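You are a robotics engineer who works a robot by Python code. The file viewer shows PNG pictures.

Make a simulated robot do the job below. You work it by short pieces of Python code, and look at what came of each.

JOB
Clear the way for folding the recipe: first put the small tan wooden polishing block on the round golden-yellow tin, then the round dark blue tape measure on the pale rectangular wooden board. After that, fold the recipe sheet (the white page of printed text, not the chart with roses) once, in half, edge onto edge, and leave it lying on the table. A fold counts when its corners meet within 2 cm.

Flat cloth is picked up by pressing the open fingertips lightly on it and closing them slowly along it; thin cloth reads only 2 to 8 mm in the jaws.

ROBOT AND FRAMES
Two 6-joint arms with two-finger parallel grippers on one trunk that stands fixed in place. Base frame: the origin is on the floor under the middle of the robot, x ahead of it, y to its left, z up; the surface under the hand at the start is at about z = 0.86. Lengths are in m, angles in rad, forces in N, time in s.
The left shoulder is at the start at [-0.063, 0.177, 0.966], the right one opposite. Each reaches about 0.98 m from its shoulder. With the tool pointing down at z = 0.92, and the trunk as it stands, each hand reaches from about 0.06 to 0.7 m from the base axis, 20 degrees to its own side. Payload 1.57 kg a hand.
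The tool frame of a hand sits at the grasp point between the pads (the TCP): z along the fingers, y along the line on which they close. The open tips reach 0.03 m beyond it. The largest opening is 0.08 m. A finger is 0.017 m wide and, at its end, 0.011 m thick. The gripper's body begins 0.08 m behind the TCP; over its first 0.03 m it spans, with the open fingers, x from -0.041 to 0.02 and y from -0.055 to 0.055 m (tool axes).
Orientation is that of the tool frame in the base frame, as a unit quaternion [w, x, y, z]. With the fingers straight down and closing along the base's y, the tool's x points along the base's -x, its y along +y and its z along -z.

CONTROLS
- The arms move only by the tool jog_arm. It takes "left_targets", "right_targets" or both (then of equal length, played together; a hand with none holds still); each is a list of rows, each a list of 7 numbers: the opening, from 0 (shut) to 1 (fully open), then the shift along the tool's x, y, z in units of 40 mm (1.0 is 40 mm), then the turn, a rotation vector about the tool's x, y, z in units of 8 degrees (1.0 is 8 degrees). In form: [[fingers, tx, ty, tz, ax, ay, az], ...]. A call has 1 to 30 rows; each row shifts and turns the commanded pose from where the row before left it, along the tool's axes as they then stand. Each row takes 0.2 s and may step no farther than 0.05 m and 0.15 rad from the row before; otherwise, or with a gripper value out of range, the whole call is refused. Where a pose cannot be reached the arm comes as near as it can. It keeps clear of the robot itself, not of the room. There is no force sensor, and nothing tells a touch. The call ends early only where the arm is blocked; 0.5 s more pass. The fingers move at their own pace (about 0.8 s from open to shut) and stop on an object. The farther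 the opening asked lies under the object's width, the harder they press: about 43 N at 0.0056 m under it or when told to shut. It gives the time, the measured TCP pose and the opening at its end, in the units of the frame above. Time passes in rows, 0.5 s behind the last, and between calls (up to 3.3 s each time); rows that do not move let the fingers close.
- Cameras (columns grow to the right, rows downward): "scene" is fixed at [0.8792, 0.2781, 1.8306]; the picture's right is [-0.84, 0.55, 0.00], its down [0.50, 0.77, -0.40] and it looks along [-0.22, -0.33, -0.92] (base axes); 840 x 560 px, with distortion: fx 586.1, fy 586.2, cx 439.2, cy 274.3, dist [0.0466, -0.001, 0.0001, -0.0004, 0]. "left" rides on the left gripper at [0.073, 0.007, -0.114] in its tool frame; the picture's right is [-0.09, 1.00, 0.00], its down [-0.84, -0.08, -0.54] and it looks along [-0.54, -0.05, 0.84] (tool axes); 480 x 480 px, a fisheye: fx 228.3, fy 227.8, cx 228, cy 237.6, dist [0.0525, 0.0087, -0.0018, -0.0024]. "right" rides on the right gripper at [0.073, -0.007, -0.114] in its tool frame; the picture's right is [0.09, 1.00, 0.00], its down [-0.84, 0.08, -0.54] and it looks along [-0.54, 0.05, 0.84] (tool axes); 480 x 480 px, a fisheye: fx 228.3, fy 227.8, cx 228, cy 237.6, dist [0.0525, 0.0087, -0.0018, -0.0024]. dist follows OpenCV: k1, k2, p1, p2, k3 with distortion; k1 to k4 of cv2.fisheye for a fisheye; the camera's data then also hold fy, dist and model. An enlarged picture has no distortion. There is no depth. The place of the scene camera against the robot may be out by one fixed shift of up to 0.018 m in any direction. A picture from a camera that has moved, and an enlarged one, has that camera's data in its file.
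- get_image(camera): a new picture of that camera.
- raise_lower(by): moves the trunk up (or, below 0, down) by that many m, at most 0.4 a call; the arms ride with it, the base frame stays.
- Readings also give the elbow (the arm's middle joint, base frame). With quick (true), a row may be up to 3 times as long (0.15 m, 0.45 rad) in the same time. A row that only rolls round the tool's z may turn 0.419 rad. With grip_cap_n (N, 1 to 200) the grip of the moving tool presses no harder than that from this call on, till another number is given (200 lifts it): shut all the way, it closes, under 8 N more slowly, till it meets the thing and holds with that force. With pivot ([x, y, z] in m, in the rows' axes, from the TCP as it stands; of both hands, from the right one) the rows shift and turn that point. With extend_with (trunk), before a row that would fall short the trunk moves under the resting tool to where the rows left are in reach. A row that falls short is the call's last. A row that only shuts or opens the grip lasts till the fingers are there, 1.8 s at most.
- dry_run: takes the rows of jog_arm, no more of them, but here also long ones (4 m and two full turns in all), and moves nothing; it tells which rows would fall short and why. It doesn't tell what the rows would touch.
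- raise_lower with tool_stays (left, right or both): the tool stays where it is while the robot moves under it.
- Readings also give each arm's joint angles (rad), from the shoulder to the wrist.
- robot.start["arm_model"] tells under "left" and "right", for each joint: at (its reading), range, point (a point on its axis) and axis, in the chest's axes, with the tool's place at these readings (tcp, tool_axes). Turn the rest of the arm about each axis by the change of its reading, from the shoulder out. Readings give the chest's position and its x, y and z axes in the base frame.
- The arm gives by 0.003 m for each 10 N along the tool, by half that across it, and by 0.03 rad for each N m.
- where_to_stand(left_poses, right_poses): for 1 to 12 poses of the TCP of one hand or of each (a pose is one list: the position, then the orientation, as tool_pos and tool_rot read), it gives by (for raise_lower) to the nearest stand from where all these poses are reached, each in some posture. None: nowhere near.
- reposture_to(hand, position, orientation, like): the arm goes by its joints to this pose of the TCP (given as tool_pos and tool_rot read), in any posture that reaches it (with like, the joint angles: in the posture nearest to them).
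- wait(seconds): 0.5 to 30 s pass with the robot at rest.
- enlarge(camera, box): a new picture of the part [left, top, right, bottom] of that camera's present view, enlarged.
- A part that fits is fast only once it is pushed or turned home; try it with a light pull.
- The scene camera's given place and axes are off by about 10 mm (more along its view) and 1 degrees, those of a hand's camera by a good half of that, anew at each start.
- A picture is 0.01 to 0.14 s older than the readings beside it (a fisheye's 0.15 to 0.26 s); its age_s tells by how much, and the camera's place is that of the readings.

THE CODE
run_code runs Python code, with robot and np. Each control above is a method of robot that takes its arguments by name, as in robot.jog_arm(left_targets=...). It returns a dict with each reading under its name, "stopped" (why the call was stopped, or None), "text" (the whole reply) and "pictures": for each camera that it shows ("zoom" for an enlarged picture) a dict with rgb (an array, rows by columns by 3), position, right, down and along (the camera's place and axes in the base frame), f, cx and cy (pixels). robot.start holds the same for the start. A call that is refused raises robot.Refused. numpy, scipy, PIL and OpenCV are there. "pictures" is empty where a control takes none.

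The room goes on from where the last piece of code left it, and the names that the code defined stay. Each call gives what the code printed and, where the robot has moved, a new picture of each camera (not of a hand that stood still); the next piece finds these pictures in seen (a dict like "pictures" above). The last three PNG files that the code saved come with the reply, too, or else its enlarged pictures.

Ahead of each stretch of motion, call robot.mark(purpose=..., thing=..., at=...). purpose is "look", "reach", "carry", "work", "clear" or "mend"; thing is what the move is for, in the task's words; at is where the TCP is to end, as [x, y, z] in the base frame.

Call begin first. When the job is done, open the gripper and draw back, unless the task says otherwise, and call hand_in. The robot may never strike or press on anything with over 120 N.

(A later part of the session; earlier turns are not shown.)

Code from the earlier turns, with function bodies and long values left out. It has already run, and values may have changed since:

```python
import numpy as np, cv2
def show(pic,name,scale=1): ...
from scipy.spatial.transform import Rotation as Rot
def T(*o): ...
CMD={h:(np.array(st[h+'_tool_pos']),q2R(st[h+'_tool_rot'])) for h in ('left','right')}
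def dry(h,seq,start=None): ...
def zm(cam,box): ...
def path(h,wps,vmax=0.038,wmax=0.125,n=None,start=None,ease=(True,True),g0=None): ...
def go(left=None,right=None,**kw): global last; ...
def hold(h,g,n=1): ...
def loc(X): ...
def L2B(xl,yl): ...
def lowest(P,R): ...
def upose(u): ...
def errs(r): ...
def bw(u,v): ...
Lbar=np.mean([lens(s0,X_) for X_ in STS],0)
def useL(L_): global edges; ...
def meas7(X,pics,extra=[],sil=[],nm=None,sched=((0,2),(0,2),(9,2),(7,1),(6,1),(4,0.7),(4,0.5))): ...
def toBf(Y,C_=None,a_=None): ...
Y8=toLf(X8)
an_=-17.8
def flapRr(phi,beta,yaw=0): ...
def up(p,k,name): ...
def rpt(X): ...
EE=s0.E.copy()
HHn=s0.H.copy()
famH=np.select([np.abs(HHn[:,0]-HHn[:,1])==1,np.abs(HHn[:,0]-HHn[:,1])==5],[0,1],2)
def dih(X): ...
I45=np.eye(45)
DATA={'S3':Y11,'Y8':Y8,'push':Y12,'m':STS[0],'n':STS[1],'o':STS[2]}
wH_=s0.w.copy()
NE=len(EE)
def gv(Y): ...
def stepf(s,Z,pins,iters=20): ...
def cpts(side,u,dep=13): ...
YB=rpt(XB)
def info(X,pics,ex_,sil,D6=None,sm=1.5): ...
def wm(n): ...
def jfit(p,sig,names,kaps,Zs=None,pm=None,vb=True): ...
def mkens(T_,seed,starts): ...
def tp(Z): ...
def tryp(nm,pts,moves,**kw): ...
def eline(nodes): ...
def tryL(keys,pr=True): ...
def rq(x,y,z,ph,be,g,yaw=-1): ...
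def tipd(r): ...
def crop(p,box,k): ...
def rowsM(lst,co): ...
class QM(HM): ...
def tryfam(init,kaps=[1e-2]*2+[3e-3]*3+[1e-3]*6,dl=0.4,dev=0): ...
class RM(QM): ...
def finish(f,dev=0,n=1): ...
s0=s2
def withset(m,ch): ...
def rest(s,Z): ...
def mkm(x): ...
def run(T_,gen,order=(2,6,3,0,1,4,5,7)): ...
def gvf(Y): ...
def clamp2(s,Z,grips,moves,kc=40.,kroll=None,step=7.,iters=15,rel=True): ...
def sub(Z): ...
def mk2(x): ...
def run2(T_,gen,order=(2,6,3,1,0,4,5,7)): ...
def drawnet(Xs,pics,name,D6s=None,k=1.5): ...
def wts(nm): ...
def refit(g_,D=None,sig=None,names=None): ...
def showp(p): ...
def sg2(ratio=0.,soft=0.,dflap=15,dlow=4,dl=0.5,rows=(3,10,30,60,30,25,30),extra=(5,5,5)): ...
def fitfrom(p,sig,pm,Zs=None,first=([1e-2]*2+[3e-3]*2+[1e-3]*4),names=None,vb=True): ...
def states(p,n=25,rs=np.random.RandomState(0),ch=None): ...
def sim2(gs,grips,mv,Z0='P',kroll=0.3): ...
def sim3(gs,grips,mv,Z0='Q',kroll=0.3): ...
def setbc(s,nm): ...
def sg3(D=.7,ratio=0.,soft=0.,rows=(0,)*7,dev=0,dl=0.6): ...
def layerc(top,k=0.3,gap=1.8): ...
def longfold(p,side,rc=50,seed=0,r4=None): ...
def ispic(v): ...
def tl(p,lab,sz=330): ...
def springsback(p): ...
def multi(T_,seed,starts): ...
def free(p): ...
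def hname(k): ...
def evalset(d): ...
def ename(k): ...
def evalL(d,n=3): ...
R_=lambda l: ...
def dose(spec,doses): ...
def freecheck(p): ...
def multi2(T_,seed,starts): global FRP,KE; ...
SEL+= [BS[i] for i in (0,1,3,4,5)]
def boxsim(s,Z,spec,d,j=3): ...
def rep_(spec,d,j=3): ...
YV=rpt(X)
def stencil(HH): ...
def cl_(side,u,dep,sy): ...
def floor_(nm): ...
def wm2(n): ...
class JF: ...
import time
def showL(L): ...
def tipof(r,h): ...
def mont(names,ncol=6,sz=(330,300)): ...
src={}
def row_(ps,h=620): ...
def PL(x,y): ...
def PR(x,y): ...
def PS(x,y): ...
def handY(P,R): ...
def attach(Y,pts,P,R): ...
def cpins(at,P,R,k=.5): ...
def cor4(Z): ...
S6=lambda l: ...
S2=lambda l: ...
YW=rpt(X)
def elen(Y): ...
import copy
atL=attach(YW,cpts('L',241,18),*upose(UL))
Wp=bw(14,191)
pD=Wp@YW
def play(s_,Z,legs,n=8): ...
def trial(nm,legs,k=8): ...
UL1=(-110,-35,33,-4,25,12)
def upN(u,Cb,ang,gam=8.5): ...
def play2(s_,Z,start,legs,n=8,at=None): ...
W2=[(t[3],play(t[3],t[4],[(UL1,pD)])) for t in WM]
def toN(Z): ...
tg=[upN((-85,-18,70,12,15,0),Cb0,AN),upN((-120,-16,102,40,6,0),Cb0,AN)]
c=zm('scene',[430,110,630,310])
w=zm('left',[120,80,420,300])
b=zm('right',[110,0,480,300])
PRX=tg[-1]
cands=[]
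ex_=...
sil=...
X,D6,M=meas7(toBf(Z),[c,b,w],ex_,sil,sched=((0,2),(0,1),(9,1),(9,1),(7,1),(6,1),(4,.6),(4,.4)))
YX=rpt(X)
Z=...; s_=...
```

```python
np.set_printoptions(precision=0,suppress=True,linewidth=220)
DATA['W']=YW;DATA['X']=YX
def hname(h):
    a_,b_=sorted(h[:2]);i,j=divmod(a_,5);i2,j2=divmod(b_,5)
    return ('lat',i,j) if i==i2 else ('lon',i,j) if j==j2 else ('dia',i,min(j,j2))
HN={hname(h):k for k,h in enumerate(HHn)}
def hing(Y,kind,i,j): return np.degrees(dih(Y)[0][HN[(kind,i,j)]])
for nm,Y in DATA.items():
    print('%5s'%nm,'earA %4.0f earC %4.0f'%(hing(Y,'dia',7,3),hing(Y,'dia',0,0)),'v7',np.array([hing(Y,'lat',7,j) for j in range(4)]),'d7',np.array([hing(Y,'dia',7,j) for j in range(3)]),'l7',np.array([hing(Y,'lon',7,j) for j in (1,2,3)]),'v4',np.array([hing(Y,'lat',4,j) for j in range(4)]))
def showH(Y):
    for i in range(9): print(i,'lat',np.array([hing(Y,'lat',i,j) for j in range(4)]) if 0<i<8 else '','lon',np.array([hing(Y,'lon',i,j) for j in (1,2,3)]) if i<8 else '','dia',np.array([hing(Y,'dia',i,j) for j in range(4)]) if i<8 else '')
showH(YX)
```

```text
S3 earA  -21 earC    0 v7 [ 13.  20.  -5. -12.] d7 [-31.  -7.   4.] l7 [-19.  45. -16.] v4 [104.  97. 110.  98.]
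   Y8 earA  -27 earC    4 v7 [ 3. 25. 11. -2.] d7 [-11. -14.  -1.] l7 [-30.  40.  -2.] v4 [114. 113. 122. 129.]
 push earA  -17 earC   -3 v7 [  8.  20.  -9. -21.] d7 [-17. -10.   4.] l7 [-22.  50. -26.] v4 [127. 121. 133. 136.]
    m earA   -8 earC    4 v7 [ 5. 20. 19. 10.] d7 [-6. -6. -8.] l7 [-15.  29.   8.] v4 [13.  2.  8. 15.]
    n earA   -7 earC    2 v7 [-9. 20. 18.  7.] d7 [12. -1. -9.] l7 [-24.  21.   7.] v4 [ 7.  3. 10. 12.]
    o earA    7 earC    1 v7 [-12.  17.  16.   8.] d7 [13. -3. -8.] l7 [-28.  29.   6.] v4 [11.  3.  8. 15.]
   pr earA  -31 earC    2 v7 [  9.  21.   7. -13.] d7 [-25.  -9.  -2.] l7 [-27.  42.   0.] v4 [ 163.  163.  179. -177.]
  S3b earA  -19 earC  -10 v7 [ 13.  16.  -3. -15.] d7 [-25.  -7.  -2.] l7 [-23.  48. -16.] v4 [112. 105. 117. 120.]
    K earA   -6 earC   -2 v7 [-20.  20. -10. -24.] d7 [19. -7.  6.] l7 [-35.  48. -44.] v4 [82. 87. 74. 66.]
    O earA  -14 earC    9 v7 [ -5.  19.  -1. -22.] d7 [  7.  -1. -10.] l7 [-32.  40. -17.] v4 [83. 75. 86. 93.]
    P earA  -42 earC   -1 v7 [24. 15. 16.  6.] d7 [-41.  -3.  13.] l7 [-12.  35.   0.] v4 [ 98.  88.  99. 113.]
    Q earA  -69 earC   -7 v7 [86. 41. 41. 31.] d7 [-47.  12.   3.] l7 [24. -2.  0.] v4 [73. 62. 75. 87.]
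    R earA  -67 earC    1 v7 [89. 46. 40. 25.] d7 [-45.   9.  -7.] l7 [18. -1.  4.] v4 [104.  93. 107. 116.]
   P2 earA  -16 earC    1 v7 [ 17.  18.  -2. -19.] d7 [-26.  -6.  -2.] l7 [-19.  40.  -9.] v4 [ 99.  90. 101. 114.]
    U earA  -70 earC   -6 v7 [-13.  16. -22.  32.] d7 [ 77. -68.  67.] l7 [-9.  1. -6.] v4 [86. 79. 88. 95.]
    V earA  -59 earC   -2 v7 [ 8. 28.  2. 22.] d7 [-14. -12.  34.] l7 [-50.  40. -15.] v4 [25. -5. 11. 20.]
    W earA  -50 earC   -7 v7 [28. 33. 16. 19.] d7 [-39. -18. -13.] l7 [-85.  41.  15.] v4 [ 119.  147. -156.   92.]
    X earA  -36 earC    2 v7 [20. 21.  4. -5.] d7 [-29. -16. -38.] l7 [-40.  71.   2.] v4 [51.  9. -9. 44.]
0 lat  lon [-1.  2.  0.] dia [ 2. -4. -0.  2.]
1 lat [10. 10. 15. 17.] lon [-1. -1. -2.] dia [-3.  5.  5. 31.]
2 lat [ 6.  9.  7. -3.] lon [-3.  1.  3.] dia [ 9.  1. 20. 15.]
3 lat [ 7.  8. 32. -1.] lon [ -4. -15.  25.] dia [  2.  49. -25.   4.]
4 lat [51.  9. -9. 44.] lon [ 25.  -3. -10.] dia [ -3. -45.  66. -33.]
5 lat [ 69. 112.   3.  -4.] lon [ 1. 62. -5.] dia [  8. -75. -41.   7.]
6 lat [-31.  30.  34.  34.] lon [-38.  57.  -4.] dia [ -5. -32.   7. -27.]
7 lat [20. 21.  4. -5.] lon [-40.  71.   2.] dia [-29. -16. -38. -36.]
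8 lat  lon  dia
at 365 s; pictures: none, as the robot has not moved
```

```python
BN=np.array([i*5+j for i in range(9) for j in range(5) if j in(0,4) or i in(0,8)])
atX=attach(YX,cpts('L',241,18),*PRX);print([a_[1] for a_ in atX],Wp@YX)
def fixpins(Y,pts,k=2): return [(bw(*q),bw(*q)@Y,[k,k,k]) for q in pts]
CASES={'X':(YX,fixpins(YX,cpts('L',236,17)+[(14,191)])),'W':(YW,fixpins(YW,cpts('L',236,17)+[(14,191)])),'V':(YV,fixpins(YV,cpts('L',236,17)+cpts('R',240,16)+[(0,105)])),'S3':(YB,[]),'Y8':(Y8,[])}
def mk(D,r1,r2,soft,ke=30.,mass='u',L=None):
    s_=copy.copy(SEL[1][0]);s_.k=s_.k.copy();s_.k[:NE]=ke;s_.L=s_.L.copy();s_.L[:NE]=Lbar if L is None else L;s_.th0=np.zeros(len(HHn));s_.kh=D*wH_*np.array([1,r1,r2])[famH];s_.soft=soft;s_.teth=None
    m=np.ones((9,5))
    if mass=='a': m[[0,-1]]*=.5;m[:,[0,-1]]*=.5
    s_.m=m.ravel()/m.sum();return s_
def runcase(s_,nm):
    Y,pl=CASES[nm];s_.teth=(Y,0.02);Z=stepf(s_,Y.copy(),pl,iters=15);s_.teth=None
    for i in range(2): Z=stepf(s_,Z,pl,iters=40)
    return Z
def score(s_): return np.array([np.sqrt(((runcase(s_,n)-CASES[n][0])[BN]**2).sum(1).mean()) for n in CASES])
print(SEL[1][0].fl)
t0=time.time();RS=[]
for soft in (0.1,0.7,1.0):
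  for D in (3,5,8,12):
    for r1,r2 in ((1,1),(1,3),(3,1),(0.3,1),(1,0.3)):
        e_=score(mk(D,r1,r2,soft));RS.append((e_.sum(),soft,D,r1,r2,e_))
    if time.time()-t0>100: break
RS.sort(key=lambda t:t[0])
for t in RS[:12]: print(t[1:])
print('best for X');[print(t[1:]) for t in sorted(RS,key=lambda t:t[5][0])[:5]];print(time.time()-t0)
```

```text
[array([ -2.,   0., -14.]), array([-16.,   0., -15.]), array([-9.,  0.,  1.])] [ -67. -187.    1.]
[1. 1. 1. 1. 1. 1. 1. 1. 1. 1. 1. 1. 1. 1. 1. 1. 1. 1. 1. 1. 1. 1. 1. 1. 1. 3. 3. 3. 3. 3. 3. 3. 3. 3. 3. 3. 3. 3. 3. 3. 3. 3. 3. 3. 3.]
(0.7, 3, 3, 1, array([33., 26.,  7., 29., 34.]))
(1.0, 3, 1, 3, array([36., 72.,  6., 21., 18.]))
(0.1, 3, 3, 1, array([32., 48.,  7., 30., 38.]))
(1.0, 5, 1, 3, array([37., 79.,  6., 20., 16.]))
(1.0, 3, 3, 1, array([34., 83.,  7., 21., 18.]))
(0.1, 5, 3, 1, array([30., 37.,  7., 60., 42.]))
(0.7, 5, 1, 1, array([32., 35.,  6., 62., 41.]))
(0.7, 3, 1, 1, array([68., 35.,  6., 31., 43.]))
(0.7, 3, 0.3, 1, array([69., 40.,  6., 33., 42.]))
(0.1, 3, 1, 3, array([35., 43.,  5., 42., 65.]))
(0.7, 5, 3, 1, array([30., 58.,  6., 59., 39.]))
(0.1, 3, 1, 1, array([64., 52.,  6., 31., 45.]))
best for X
(0.1, 12, 1, 0.3, array([ 27.,  57.,  13., 111., 126.]))
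(0.7, 12, 1, 0.3, array([27., 33.,  6., 98., 87.]))
(1.0, 12, 1, 0.3, array([ 27.,  50.,   6., 103.,  84.]))
(0.1, 8, 1, 0.3, array([28., 77.,  7., 86., 81.]))
(0.7, 8, 1, 0.3, array([28., 43.,  7., 84., 81.]))
23.51375651359558
at 365 s; pictures: none, as the robot has not moved
```

```python
z1=zm('scene',[510,160,590,260]);z2=zm('left',[150,150,270,250]);z3=zm('right',[200,0,480,200])
def eq(p,g=0.6):
    a_=p['rgb'].astype(float);a_=(a_/a_.max())**g*255;return dict(p,rgb=a_.astype(np.uint8))
show(row_([z1,eq(z2),eq(z3)],680),'w.png')
```

```text
at 365 s; pictures: none, as the robot has not moved
```

View /workdir/runs/start0/w.png

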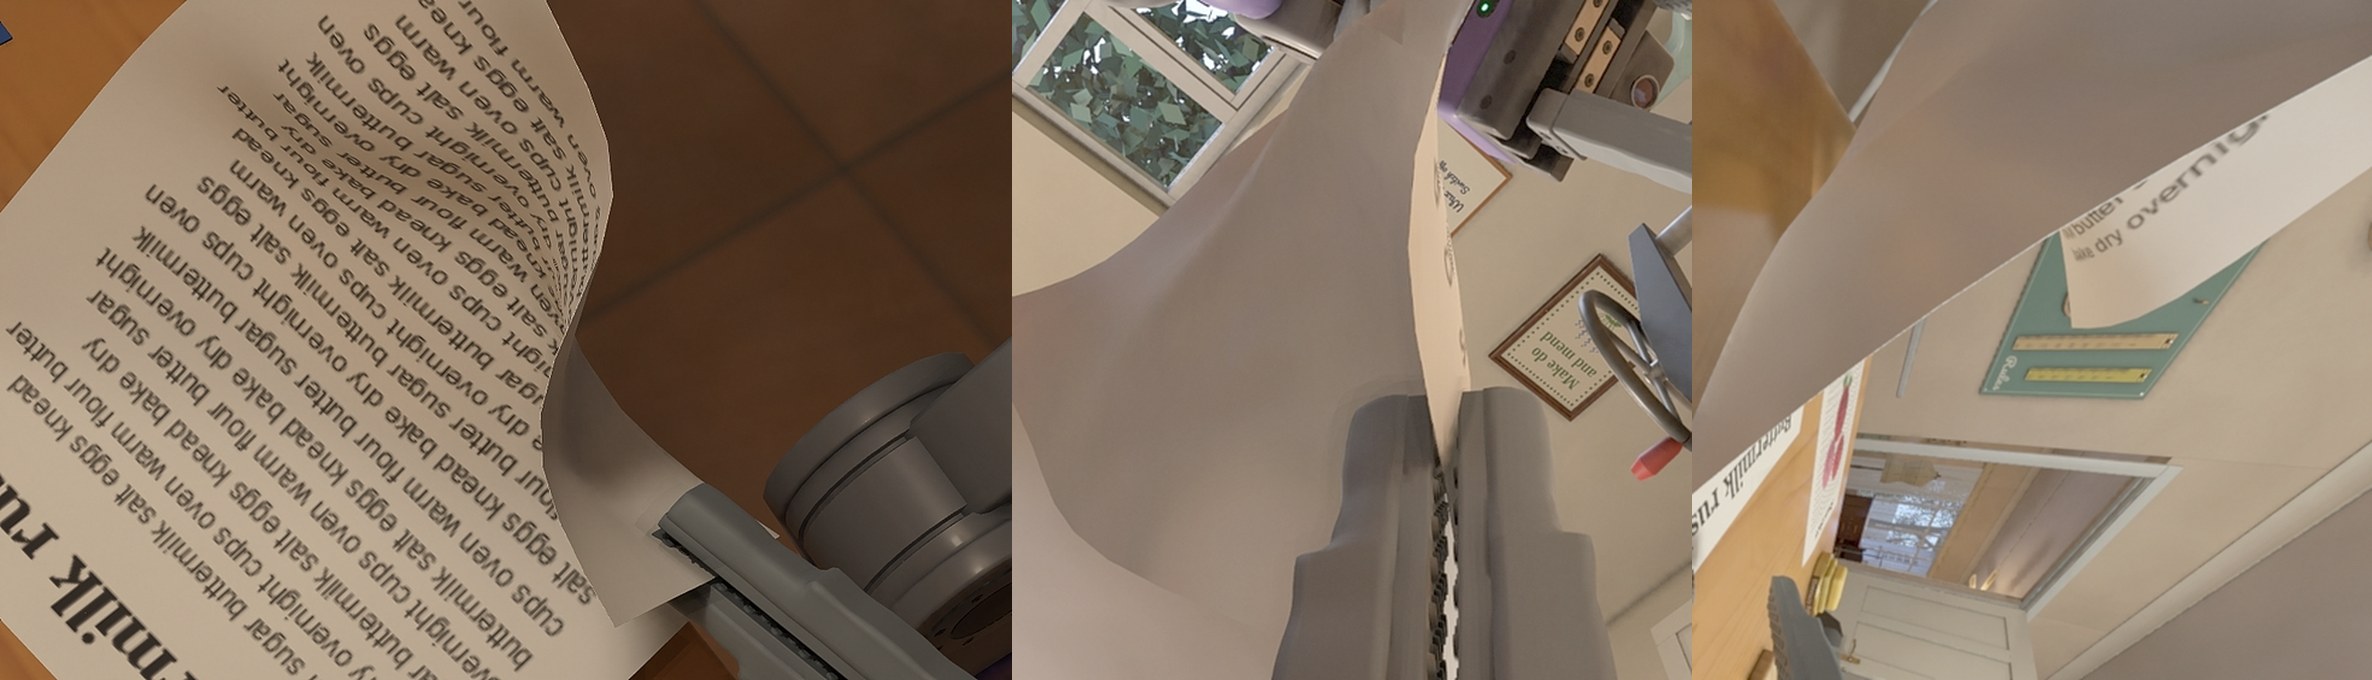

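```python
def fitsets(s_,Y,pl,n=6):
    """lasting bends that make Y an equilibrium (least norm on top of the model's own)"""
    s_=copy.copy(s_);s_.th0=s_.th0.copy()
    for it in range(n):
        s_.teth=(Y,0.004);Z=stepf(s_,Y.copy(),pl,iters=25);s_.teth=None
        d_=dih(Y)[0]-dih(Z)[0];s_.th0+=0.7*((d_+np.pi)%(2*np.pi)-np.pi)
    return s_
XM=[]
for D,r1,r2,soft in [(5,1,1,0.1),(5,1,2,0.1),(4,2,2,0.1),(6,1,1,1.),(6,1,2,1.),(8,1,1,1.),(5,1,2,.7),(3.5,1,2,.1)]:
    s_=fitsets(mk(D,r1,r2,soft,L=0.5*Lbar+0.5*elen(YX)[[[tuple(sorted(e)) for e in s0.E.tolist()].index(tuple(sorted(e_))) for e_ in EE.tolist()]]),YX,CASES['X'][1],n=10);Z=runcase(s_,'X')
    print(D,r1,r2,soft,'rms',np.sqrt(((Z-YX)[BN]**2).sum(1).mean()).round(1),'sets rms %.0f max %.0f'%(np.degrees(np.sqrt((s_.th0**2).mean())),np.degrees(np.abs(s_.th0).max())),'v4',np.degrees(s_.th0[[HN[('lat',4,j)] for j in range(4)]]));XM.append((s_,Z))
pX=Wp@YX;CbX=np.array(L2B(-135,-10));AX=7.5
def trialX(nm,us,pin):
    legs=[(upN(u,CbX,AX),None if pin is None else pX+np.array(pin)*(k_+1)/len(us)) for k_,u in enumerate(us)]+[(None,None)]
    o=[play2(s_,Z,(PRX,pX),legs,at=atX) for s_,Z in XM];print(nm,'| held A z',np.array([Z[-2][44,2] for Z in o]),'free A z',np.array([Z[-1][44,2] for Z in o]),'B-C x',np.array([gv(Z[-1])[0][0] for Z in o]));return o
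t0=time.time()
for pin in ([0,0,0],None,[-40,-15,0]):
    for yaw in (0,20):
        trialX('%s yaw %d'%(pin,yaw),[(-85,-16,80,10,12,yaw/2),(-50,-16,38,-12,20,yaw)],pin)
print(time.time()-t0)
```

```text
5 1 1 0.1 rms 17.6 sets rms 27 max 79 v4 [  0.  -8. -38.  18.]
5 1 2 0.1 rms 13.4 sets rms 28 max 81 v4 [  3.  -8. -40.  18.]
4 2 2 0.1 rms 13.6 sets rms 28 max 80 v4 [  3.  -7. -40.  16.]
6 1 1 1.0 rms 15.7 sets rms 27 max 79 v4 [ -0.  -8. -39.  18.]
6 1 2 1.0 rms 12.6 sets rms 28 max 81 v4 [  2.  -8. -41.  18.]
8 1 1 1.0 rms 13.6 sets rms 27 max 80 v4 [  1.  -9. -39.  20.]
5 1 2 0.7 rms 13.4 sets rms 28 max 80 v4 [  2.  -8. -40.  18.]
3.5 1 2 0.1 rms 18.2 sets rms 27 max 79 v4 [  1.  -7. -40.  16.]
[0, 0, 0] yaw 0 | held A z [69. 81. 72. 50. 70. 62. 74. 70.] free A z [163.   3.   3.  55.   3.   3.   3.   3.] B-C x [ -87. -276. -277.   27. -275. -277. -276. -278.]
[0, 0, 0] yaw 20 | held A z [19. 48. 31. 28. 31. 33. 36. 20.] free A z [163.   3.   3.  58.   3.  42.   3.   3.] B-C x [ -88. -276. -277.   58. -275.   17. -275. -278.]
None yaw 0 | held A z [132. 169. 170. 149. 173. 169. 170. 160.] free A z [163.   3.   3.   3.   3.   3.   3.   3.] B-C x [ -87. -276. -277. -279. -275. -277. -276. -278.]
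None yaw 20 | held A z [ 75. 131.  76.  83. 140.  99.  91.  64.] free A z [163.   3.   3.   3.   3.   3.   3.   3.] B-C x [ -88. -276. -277. -279. -275. -277. -276. -278.]
[-40, -15, 0] yaw 0 | held A z [37. 61. 45. 36. 48. 42. 48. 39.] free A z [163.   3.   3.  59.  73.  67.   3.   3.] B-C x [ -88. -276. -277.   59.   61.   59. -276. -278.]
[-40, -15, 0] yaw 20 | held A z [13. 17. 14. 21. 31. 24. 20. 15.] free A z [18. 56.  3. 60. 73. 67. 56.  3.] B-C x [ -43.  274. -277.   60.   61.   60.  275. -278.]
19.955679893493652
at 365 s; pictures: none, as the robot has not moved
```

```python
np.set_printoptions(precision=3,suppress=True,linewidth=220)
dS=np.array([0.055,0,0])
PLc,RLc=CMD['left'];PRc,RRc=CMD['right']
sl=path('left',[(PLc+dS,RLc,0.0)],n=8);sr=path('right',[(PRc+dS,RRc,0.44)],n=8)
XB_=toBf(YX)/1000+dS
e_=bw(275,208)@XB_;t_=(bw(290,208)-bw(245,208))@XB_;t_/=np.linalg.norm(t_);l_=(bw(275,180)-bw(275,208))@XB_;l_-=t_*(l_@t_);l_/=np.linalg.norm(l_)
print(e_,t_,l_,np.cross(t_,l_))
print(XB_.reshape(9,5,3)[:,4])
def rN(tip,phi,beta,yaw,gam=0,g=0.44):
    """right hand, tip in base frame, yaw in base degrees; gam>0 lifts the wrist toward the flap's end"""
    R=flapRr(phi,beta,yaw-an_)@Rot.from_rotvec([0,np.radians(gam),0]).as_matrix();return (np.array(tip)-0.03*R[:,2],R,g)
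qp=rN((0.515,-0.178,1.045),110,0,5,gam=20);print(qp[1].T)
q1=(PRc+dS+[0.004,-0.004,0.008],RRc,0.44);q2=rN((0.610,-0.195,0.925),20,20,-8,5);q3=rN((0.555,-0.200,1.0),70,8,0,15)
s2=path('right',[q1,q2,q3,qp],start=sr[-1][:2],g0=0.44,vmax=0.025,wmax=0.12)
print(len(s2),min(lowest(*q[:2]) for q in s2),[ (q[0]+q[1]@[0.073,0,-0.114]).round(3) for q in (q2,q3,qp)])
print(dry('right',sr+s2)['text'],dry('left',sl)['text'])
```

```text
[ 0.502 -0.128  1.058] [-0.485  0.377  0.789] [ 0.295  0.92  -0.258] [-0.823  0.108 -0.557]
[[ 0.644 -0.165  0.86 ]
 [ 0.606 -0.17   0.862]
 [ 0.581 -0.172  0.888]
 [ 0.56  -0.17   0.917]
 [ 0.54  -0.168  0.947]
 [ 0.527 -0.158  0.98 ]
 [ 0.516 -0.149  1.015]
 [ 0.512 -0.135  1.048]
 [ 0.487 -0.122  1.073]]
[[ 0.35  -0.313 -0.883]
 [-0.936 -0.082 -0.342]
 [ 0.035  0.946 -0.321]]
21 0.888387040923045 [array([ 0.517, -0.324,  0.953]), array([ 0.523, -0.356,  0.976]), array([ 0.536, -0.337,  1.027])]
every row is in reach every row is in reach
at 365 s; pictures: scene
```

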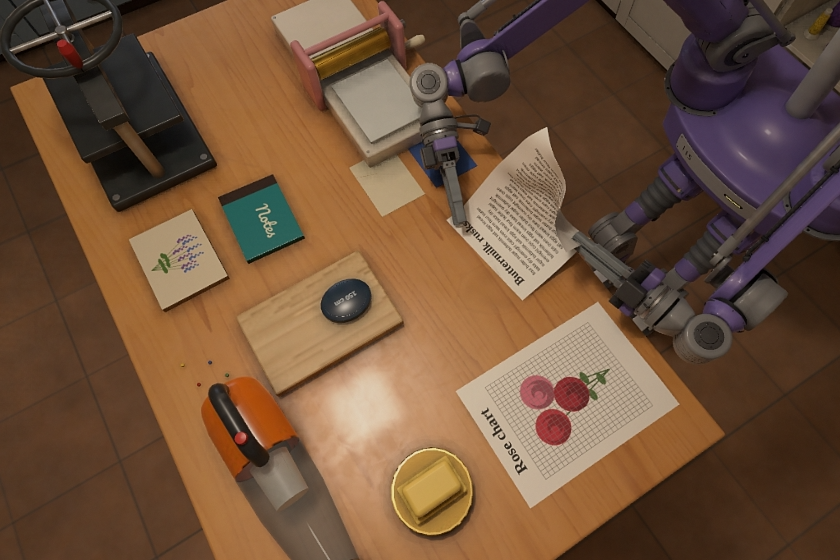

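```python
s2=path('right',[q1,rN((0.622,-0.185,0.912),12,22,-12,3)],start=sr[-1][:2],g0=0.44,vmax=0.016,wmax=0.12)
robot.mark(purpose='mend',thing='recipe sheet',at=[float(v) for v in s2[-1][0]])
r=go(left=sl,right=sr+s2);errs(r)
c=zm('scene',[400,120,620,340]);w=zm('left',[120,80,420,300]);b=zm('right',[110,0,480,300])
show(row_([c,w,b],640),'w.png')
```

```text
left [0.509 0.05  0.962] err mm [-0.   0.7 -0.2] rot deg [-0.26  0.04  0.15] w 0.0014
right [ 0.617 -0.21   0.924] err mm [1.8 1.8 0.7] rot deg [0.   0.02 0.12] w 0.0348
stopped: None clock 368.8 chest [-0.0921, -0.0008, 0.9697]
left [-0.   0.7 -0.2] [-4.5  0.6  2.7] 0.0014
right [1.8 1.8 0.7] [0.1 0.3 2.1] 0.0348
at 369 s; pictures: scene, right, left
```

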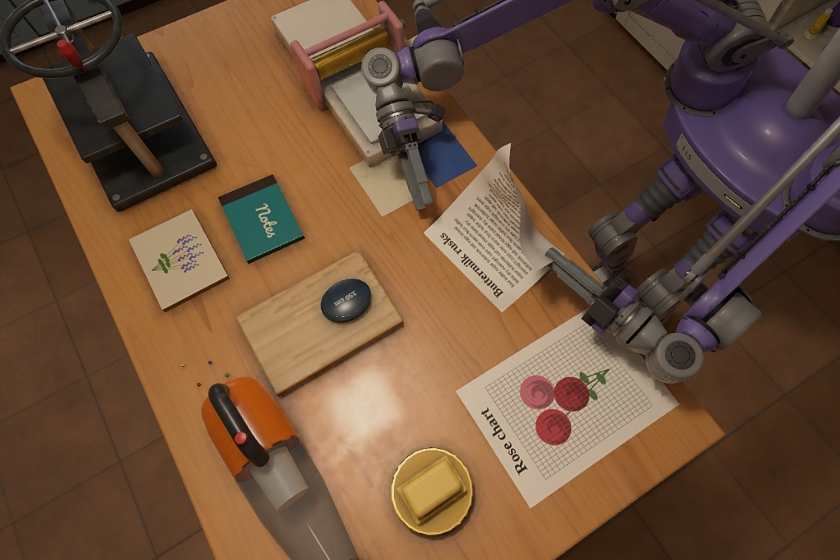

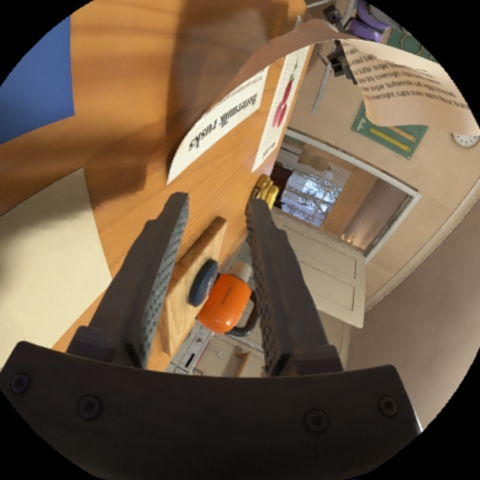

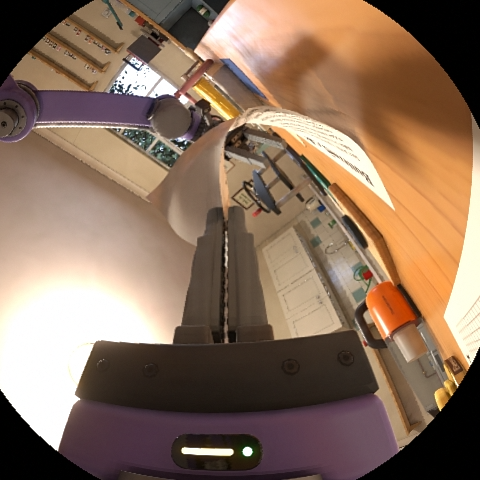

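```python
up(c,1.6,'c.png');up(w,2,'l.png');up(b,2,'r.png')
```

```text
at 369 s; pictures: c.png, l.png, r.png
```

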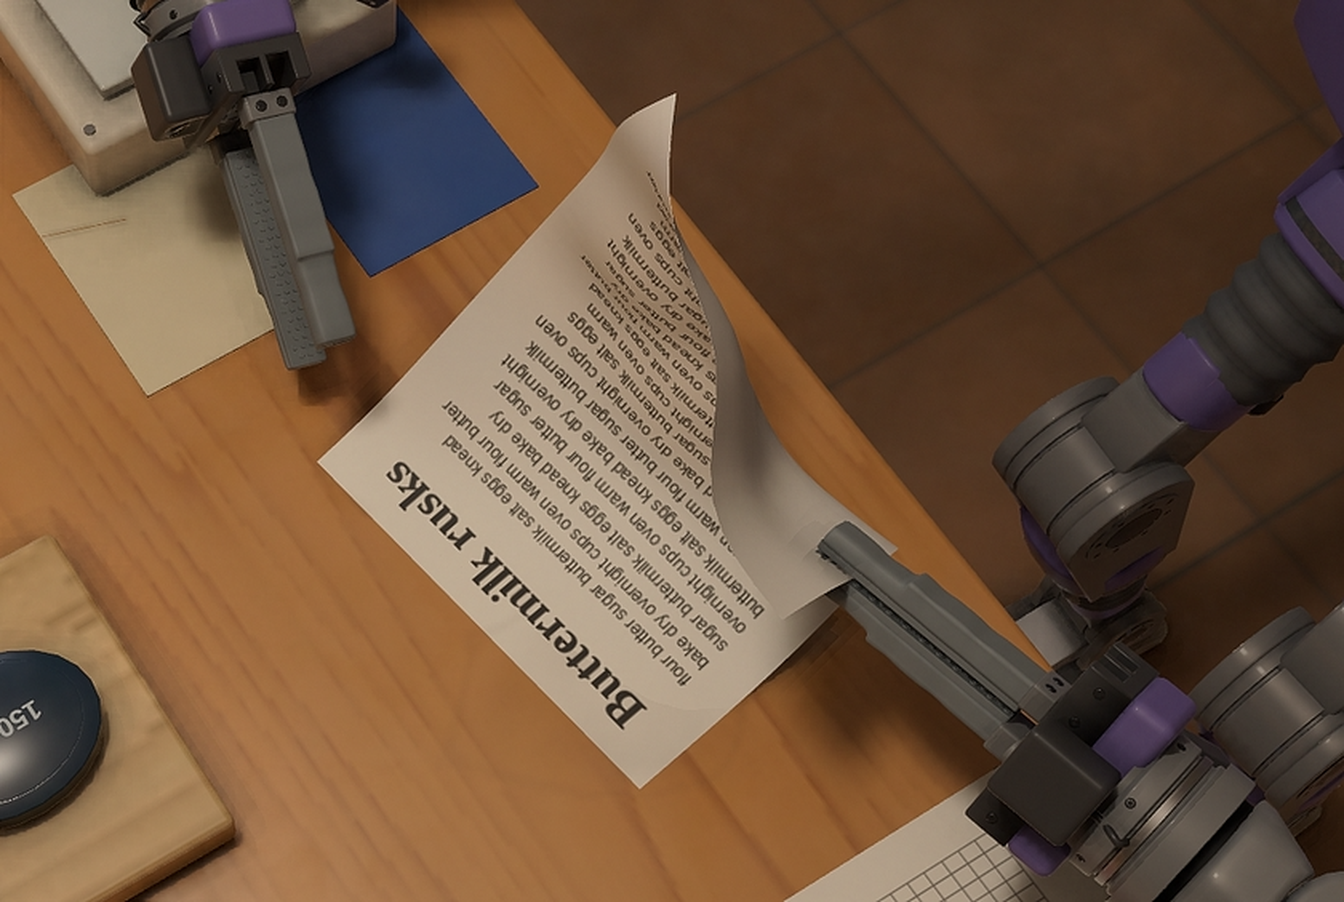

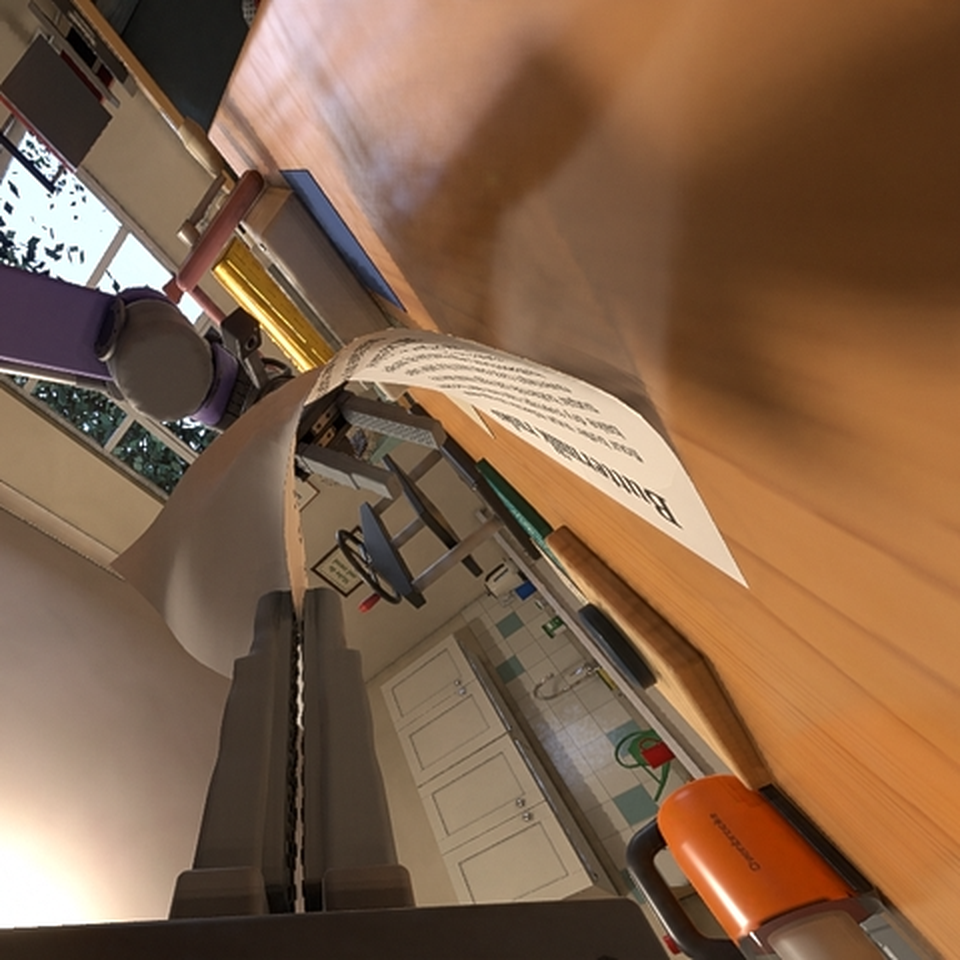

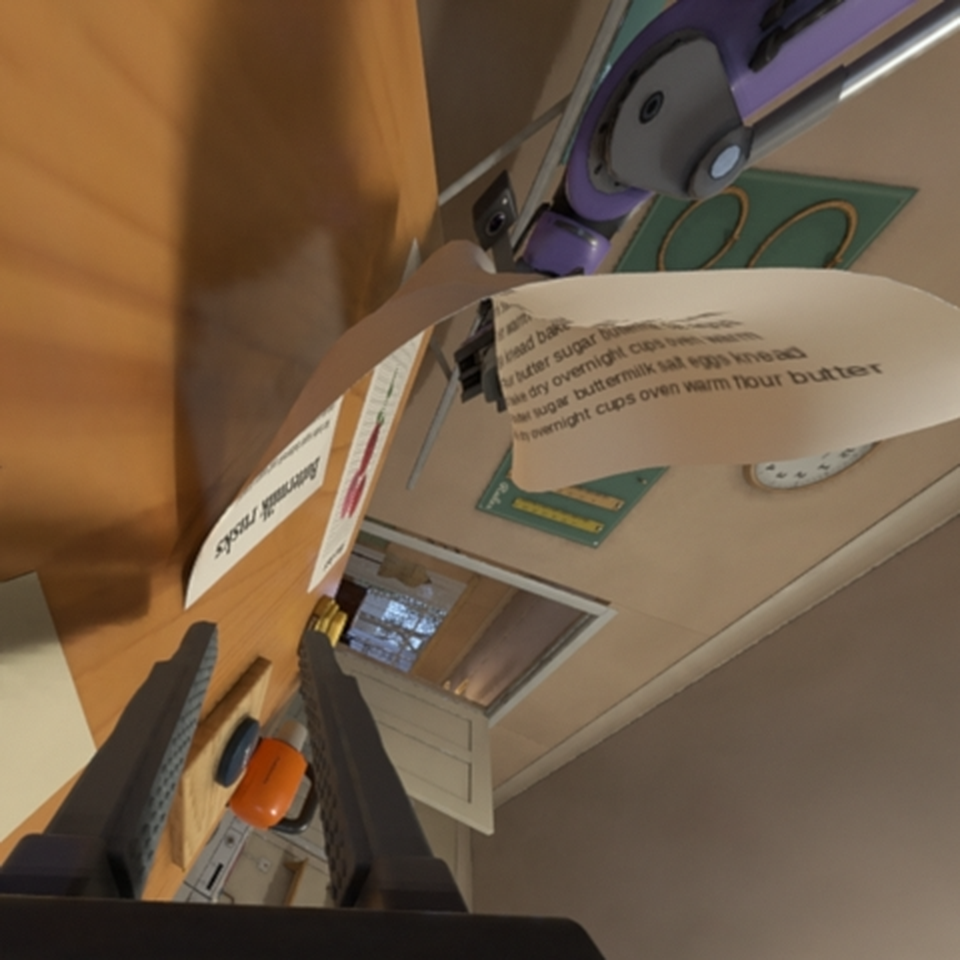

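```python
np.set_printoptions(precision=0,suppress=True,linewidth=220)
KY=(c,b,w)
ex_=[(0,np.array([[297,0],[0,210.],[0,0],[297,210]]),S6([(784,620),(317,461),(640,789),(675,93)]),3),
(1,np.array([[297,0.],[0,210]]),S2([(511,482),(185,609)]),2),
(2,np.array([[0,0.],[297,210]]),S2([(748,587),(110,566)]),1.5)]
sil=[(1,'R',S2([(188,575),(200,540),(250,480),(310,420),(380,365),(440,322),(500,293),(560,277),(650,272),(770,267),(880,277),(940,298)]),1.),
(1,'N',S2([(540,490),(600,480),(680,464),(780,455),(880,440),(950,424)]),1.),
(2,'L',S2([(700,500),(650,425),(590,380),(500,348),(440,336),(395,327),(350,342),(320,375),(301,410),(295,460),(297,520),(301,570)]),1.),
(2,'N',S2([(135,588),(160,615),(185,650),(220,672)]),1.),(2,'F',S2([(680,540),(580,470),(480,411)]),1.),
(0,'N',S6([(672,140),(671,200),(682,255),(705,320),(716,380),(713,440),(712,490),(725,545),(760,590)]),1.5),
(0,'L',S6([(700,737),(770,677),(830,615),(810,603)]),1.5),
(0,'R',S6([(370,410),(440,335),(500,268),(560,207),(595,168),(620,125),(650,107)]),1.5),
(0,'F',S6([(370,515),(450,597),(550,698)]),1.5)]
Xg=toBf(YX)+dS*1000;Xg[:,0]+=np.linspace(0,1,45)**2*25
useL(Lbar); X,D6,M=meas7(Xg,[c,b,w],ex_,sil,sched=((0,2),(0,1),(9,1),(9,1),(7,1),(6,1),(4,.6),(4,.4))); useL(None); YY=rpt(X);print(D6.round(1));XY_=X.copy()
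showH(YY);np.set_printoptions(precision=1,suppress=True,linewidth=220);showL(elen(YY))
np.set_printoptions(precision=3,suppress=True,linewidth=220)
XB_=X/1000
for u_ in (255,275):
    e_=bw(u_,208)@XB_;t_=(bw(u_+10,208)-bw(u_-10,208))@XB_;t_/=np.linalg.norm(t_);l_=(bw(u_,185)-bw(u_,208))@XB_;l_-=t_*(l_@t_);l_/=np.linalg.norm(l_);print(e_,t_,l_,np.cross(t_,l_))
print(XB_.reshape(9,5,3)[:,[0,4]].reshape(9,6))
```

```text
[236, 77, 6] [ 6.  8.  0.  1.  2.  1.  1.  7.  2.  1.  0.  4.  1.  3.  0. 12.  0.  0.  3.]
[[  2.   1.   1.   1.   2.]
 [  3.   4.   4.   6.  11.]
 [  4.   9.  14.  19.  31.]
 [ 21.  24.  29.  39.  56.]
 [ 43.  51.  65.  69.  83.]
 [ 75.  86.  92. 104. 115.]
 [ 97.  97. 125. 137. 150.]
 [126. 128. 156. 170. 186.]
 [146. 152. 184. 201. 218.]]
[[ -94.    4.    2.  -46.  -90.    1.    1. -182.    2.]
 [-126.  -13.    3.  -79. -106.    4.  -30. -199.   11.]
 [-159.  -30.    4. -110. -122.   14.  -59. -211.   31.]
 [-188.  -44.   21. -141. -137.   29.  -85. -221.   56.]
 [-216.  -58.   43. -148. -133.   65. -109. -227.   83.]
 [-208.  -46.   75. -170. -136.   92. -120. -220.  115.]
 [-183.  -31.   97. -164. -120.  125. -130. -214.  150.]
 [-165.  -17.  126. -155. -105.  156. -130. -202.  186.]
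 [-136.   -0.  146. -136.  -90.  184. -143. -188.  218.]]
 v1[-2  3  8  7] v2[19  9  3 -2] v3[11 24 53 13] v4[63 11 -3 62] v5[ 50 111   1  -6] v6[-35  14  43  21] v7[30 24 29 22] other 70
B-C [-42.  -4. 143.] 149.6 A-D [-145.   -6.  216.] 259.9
[[-0.  0. -0.  0. -0. -0.]
 [-4. -5. -1. -0.  1.  1.]
 [ 2.  3. -1. -0.  1.  1.]]
0 lat  lon [-1.  0. -2.] dia [3. 1. 5. 6.]
1 lat [-2.  3.  8.  7.] lon [-5. -3. -2.] dia [ 7. 11.  5. 16.]
2 lat [19.  9.  3. -2.] lon [2. 2. 1.] dia [-2. -2. 10. 13.]
3 lat [11. 24. 53. 13.] lon [ -8. -18.  28.] dia [ 14.  44. -36.  -8.]
4 lat [63. 11. -3. 62.] lon [ 26.  -9. -15.] dia [-20. -51.  70. -40.]
5 lat [ 50. 111.   1.  -6.] lon [ -9.  58. -12.] dia [ 23. -67. -47.  12.]
6 lat [-35.  14.  43.  21.] lon [-42.  40.   2.] dia [ -9.  -9. -16.  -6.]
7 lat [30. 24. 29. 22.] lon [-40.  38.   6.] dia [-15. -10. -15. -50.]
8 lat  lon  dia 
diag dir {np.int64(-1)}
0 lat [ 0.2 -0.5 -0.9 -0.2] | lon [-0.6 -0.5 -0.9 -0.7 -0.2] | dia [-0.1 -0.6 -0.9 -0.2]
1 lat [-0.3 -0.2 -1.4  1.1] | lon [-0.1 -0.4 -0.2 -0.2 -0.2] | dia [-0.1 -0.5 -0.9 -0.3]
2 lat [ 0.2 -0.6 -0.3  0.2] | lon [-0.7 -0.4  0.6  0.1  0.4] | dia [-0.3 -0.7  0.  -0.2]
3 lat [-0.2 -0.1 -0.6  0.2] | lon [ 0.8 -1.  -0.5  1.3 -0.9] | dia [-0.8 -1.7 -0.9  0.2]
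4 lat [-0.5  0.5  0.4 -0.2] | lon [-2.5 -1.1 -1.7  0.8 -2.4] | dia [-1.1 -1.5 -1.7 -0.6]
5 lat [-2.3 -2.7  1.7 -0.9] | lon [-0.   0.1 -0.  -0.8 -0.3] | dia [-2.8 -1.3  0.4 -1.4]
6 lat [-1.2  0.8 -0.9 -1. ] | lon [-0.4 -1.  -0.6 -1.7  0.6] | dia [ 1.2 -2.9  1.1 -0. ]
7 lat [-1.8 -0.5 -0.  -0.1] | lon [ 1.7 -1.3 -0.7 -0.5  0.7] | dia [ 0.8  0.8  0.9 -0.5]
8 lat [-0.4  1.5  0.7 -0.3] | lon  | dia 
[ 0.507 -0.143  1.04 ] [0.053 0.325 0.944] [ 0.065  0.942 -0.328] [-0.997  0.078  0.029]
[ 0.505 -0.135  1.058] [-0.212  0.468  0.858] [ 0.466  0.82  -0.333] [-0.859  0.329 -0.392]
[[ 0.605  0.041  0.862  0.639 -0.164  0.862]
 [ 0.569  0.036  0.863  0.603 -0.171  0.87 ]
 [ 0.533  0.03   0.864  0.573 -0.174  0.89 ]
 [ 0.5    0.025  0.88   0.545 -0.175  0.915]
 [ 0.47   0.02   0.903  0.52  -0.173  0.942]
 [ 0.481  0.03   0.934  0.511 -0.163  0.974]
 [ 0.51   0.036  0.957  0.504 -0.154  1.009]
 [ 0.531  0.044  0.986  0.507 -0.143  1.045]
 [ 0.564  0.051  1.005  0.499 -0.126  1.078]]
at 369 s; pictures: none, as the robot has not moved
```

```python
def rM(tip,t_,l_,g):
    l_=np.array(l_,float)/np.linalg.norm(l_);t_=np.array(t_,float);t_=t_-l_*(t_@l_);t_/=np.linalg.norm(t_);R=np.stack([-t_,np.cross(l_,-t_),l_],1);return (np.array(tip)-0.03*R[:,2],R,g)
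eR=np.array([0.506,-0.147,1.032]);tR=[0.03,0.33,0.94];lR=np.array([0.04,0.94,-0.33])
qp=rM(eR-0.018*lR,tR,lR,0.5);q3=rN((0.565,-0.198,0.985),55,12,-6,14,0.48)
sr=path('right',[q3,qp],vmax=0.026,wmax=0.13)
print(len(sr),dry('right',sr)['text'],[(q[0]+0.03*q[1][:,2]).round(3) for q in sr[::3]])
robot.mark(purpose='mend',thing='recipe sheet',at=[float(v) for v in qp[0]])
r=go(right=sr,left=hold('left',0.0,len(sr)));errs(r)
c=zm('scene',[420,110,600,300]);w=zm('left',[120,80,420,300]);b=zm('right',[80,30,400,350])
up(c,1.2,'c.png');up(b,2,'r.png')
```

```text
14 every row is in reach [array([ 0.619, -0.187,  0.916]), array([ 0.596, -0.197,  0.948]), array([ 0.568, -0.198,  0.982]), array([ 0.536, -0.187,  1.013]), array([ 0.508, -0.166,  1.036])]
left [0.509 0.05  0.962] err mm [-0.   0.7 -0.2] rot deg [-0.26  0.04  0.15] w 0.0014
right [ 0.505 -0.192  1.047] err mm [ 1.   0.3 -0.6] rot deg [0.32 0.21 0.23] w 0.0396
stopped: None clock 372.1 chest [-0.0921, -0.0008, 0.9697]
left [-0.   0.7 -0.2] [-4.5  0.6  2.7] 0.0014
right [ 1.   0.3 -0.6] [5.5 3.7 4. ] 0.0396
at 372 s; pictures: scene, right, c.png, r.png
```

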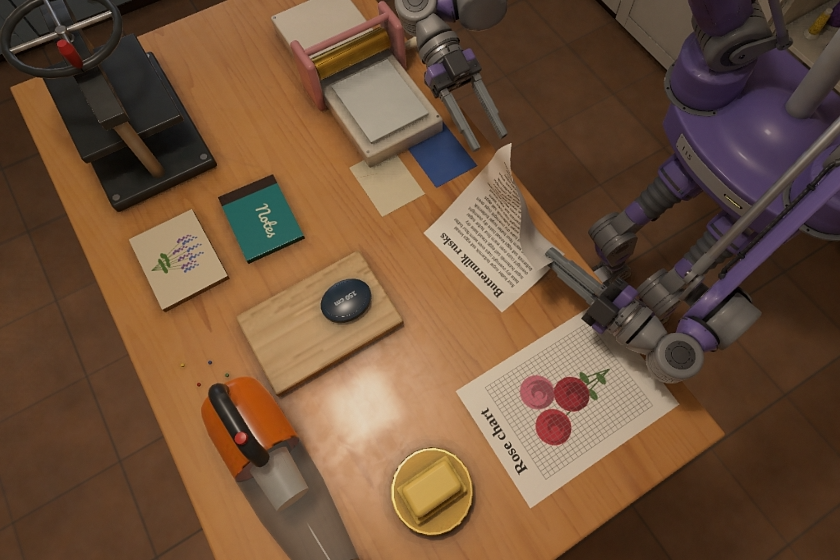

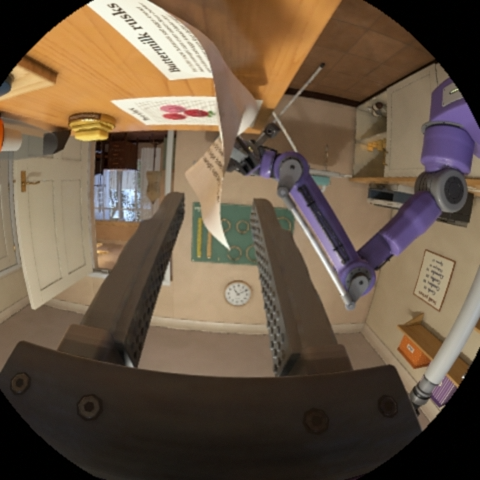

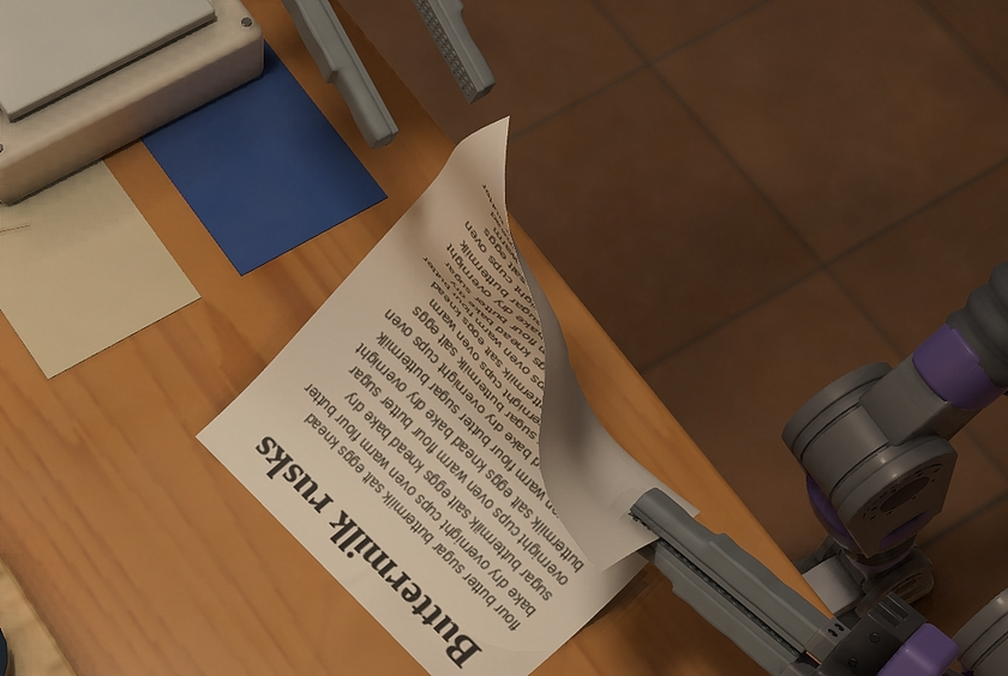

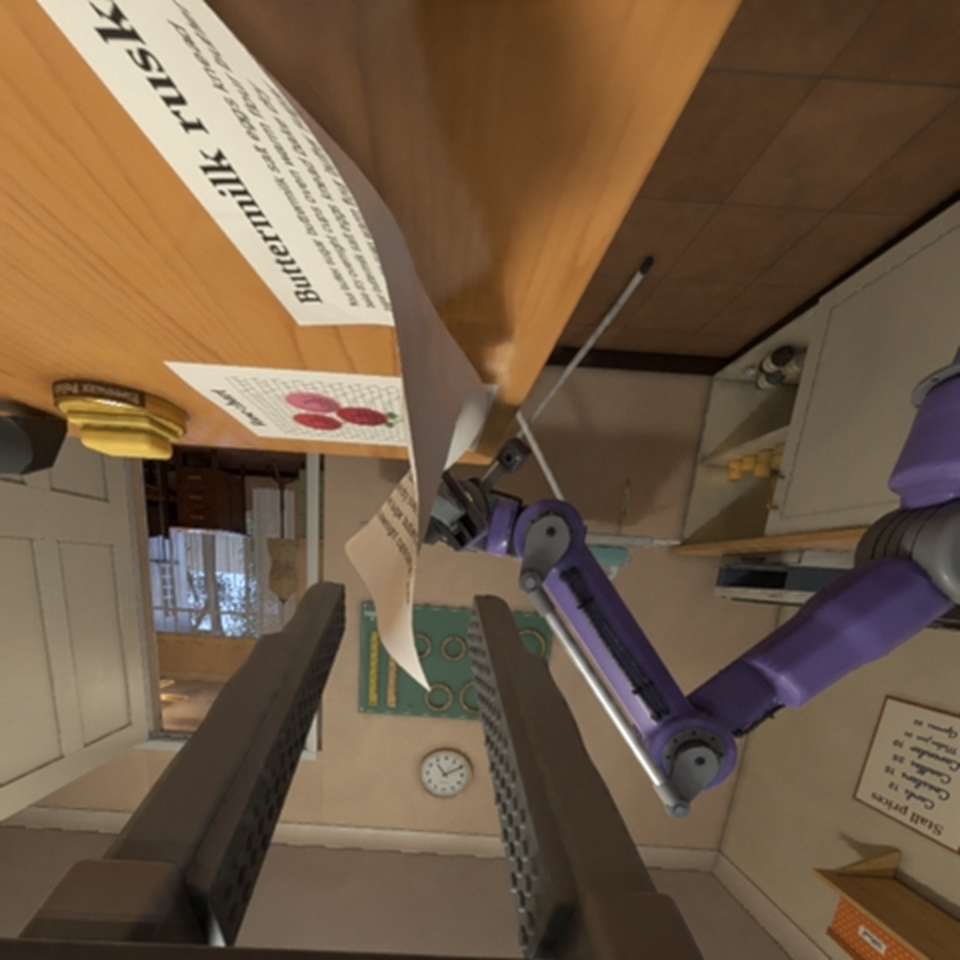

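```python
qg=rM(eR+0.020*lR,tR,lR,0.4)
sr=path('right',[qg],n=5)+[(qg[0],qg[1],0.0)]
robot.mark(purpose='mend',thing='recipe sheet',at=[float(v) for v in qg[0]])
r=go(right=sr,left=hold('left',0.0,len(sr)),grip_cap_n=20);errs(r)
c=zm('scene',[420,110,600,300]);w=zm('left',[120,80,420,300]);b=zm('right',[80,30,400,350])
show(row_([c,w,b],600),'l.png')
np.set_printoptions(precision=0,suppress=True,linewidth=220)
PRL=CMD['left'];PRR=CMD['right']
def matof(Y,P,R):
    t_,Rl=handY(P,R);uu,vv=np.meshgrid(np.arange(200,297,1.),np.r_[0:40:1.,170:210:1.]);Wm=np.array([bw(a_,b_) for a_,b_ in zip(uu.ravel(),vv.ravel())]);k_=np.linalg.norm(Wm@Y-t_,axis=1).argmin();return uu.ravel()[k_],vv.ravel()[k_],np.linalg.norm(Wm[k_]@Y-t_)
print(matof(YY,*PRL),matof(YY,*PRR),np.linalg.norm(handY(*PRL)[0]-handY(*PRR)[0]))
```

```text
left [0.509 0.05  0.962] err mm [-0.   0.7 -0.2] rot deg [-0.26  0.04  0.15] w 0.0015
right [ 0.508 -0.156  1.035] err mm [ 2.   0.8 -0.4] rot deg [0.38 0.14 0.18] w 0.0017
stopped: None clock 375.8 chest [-0.0921, -0.0008, 0.9697]
left [-0.   0.7 -0.2] [-4.5  0.6  2.7] 0.0015
right [ 2.   0.8 -0.4] [6.6 2.5 3.2] 0.0017
(np.float64(229.0), np.float64(18.0), np.float64(2.2551508828343847)) (np.float64(246.0), np.float64(190.0), np.float64(0.8241290166783576)) 161.475004600164
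at 376 s; pictures: scene, right
```

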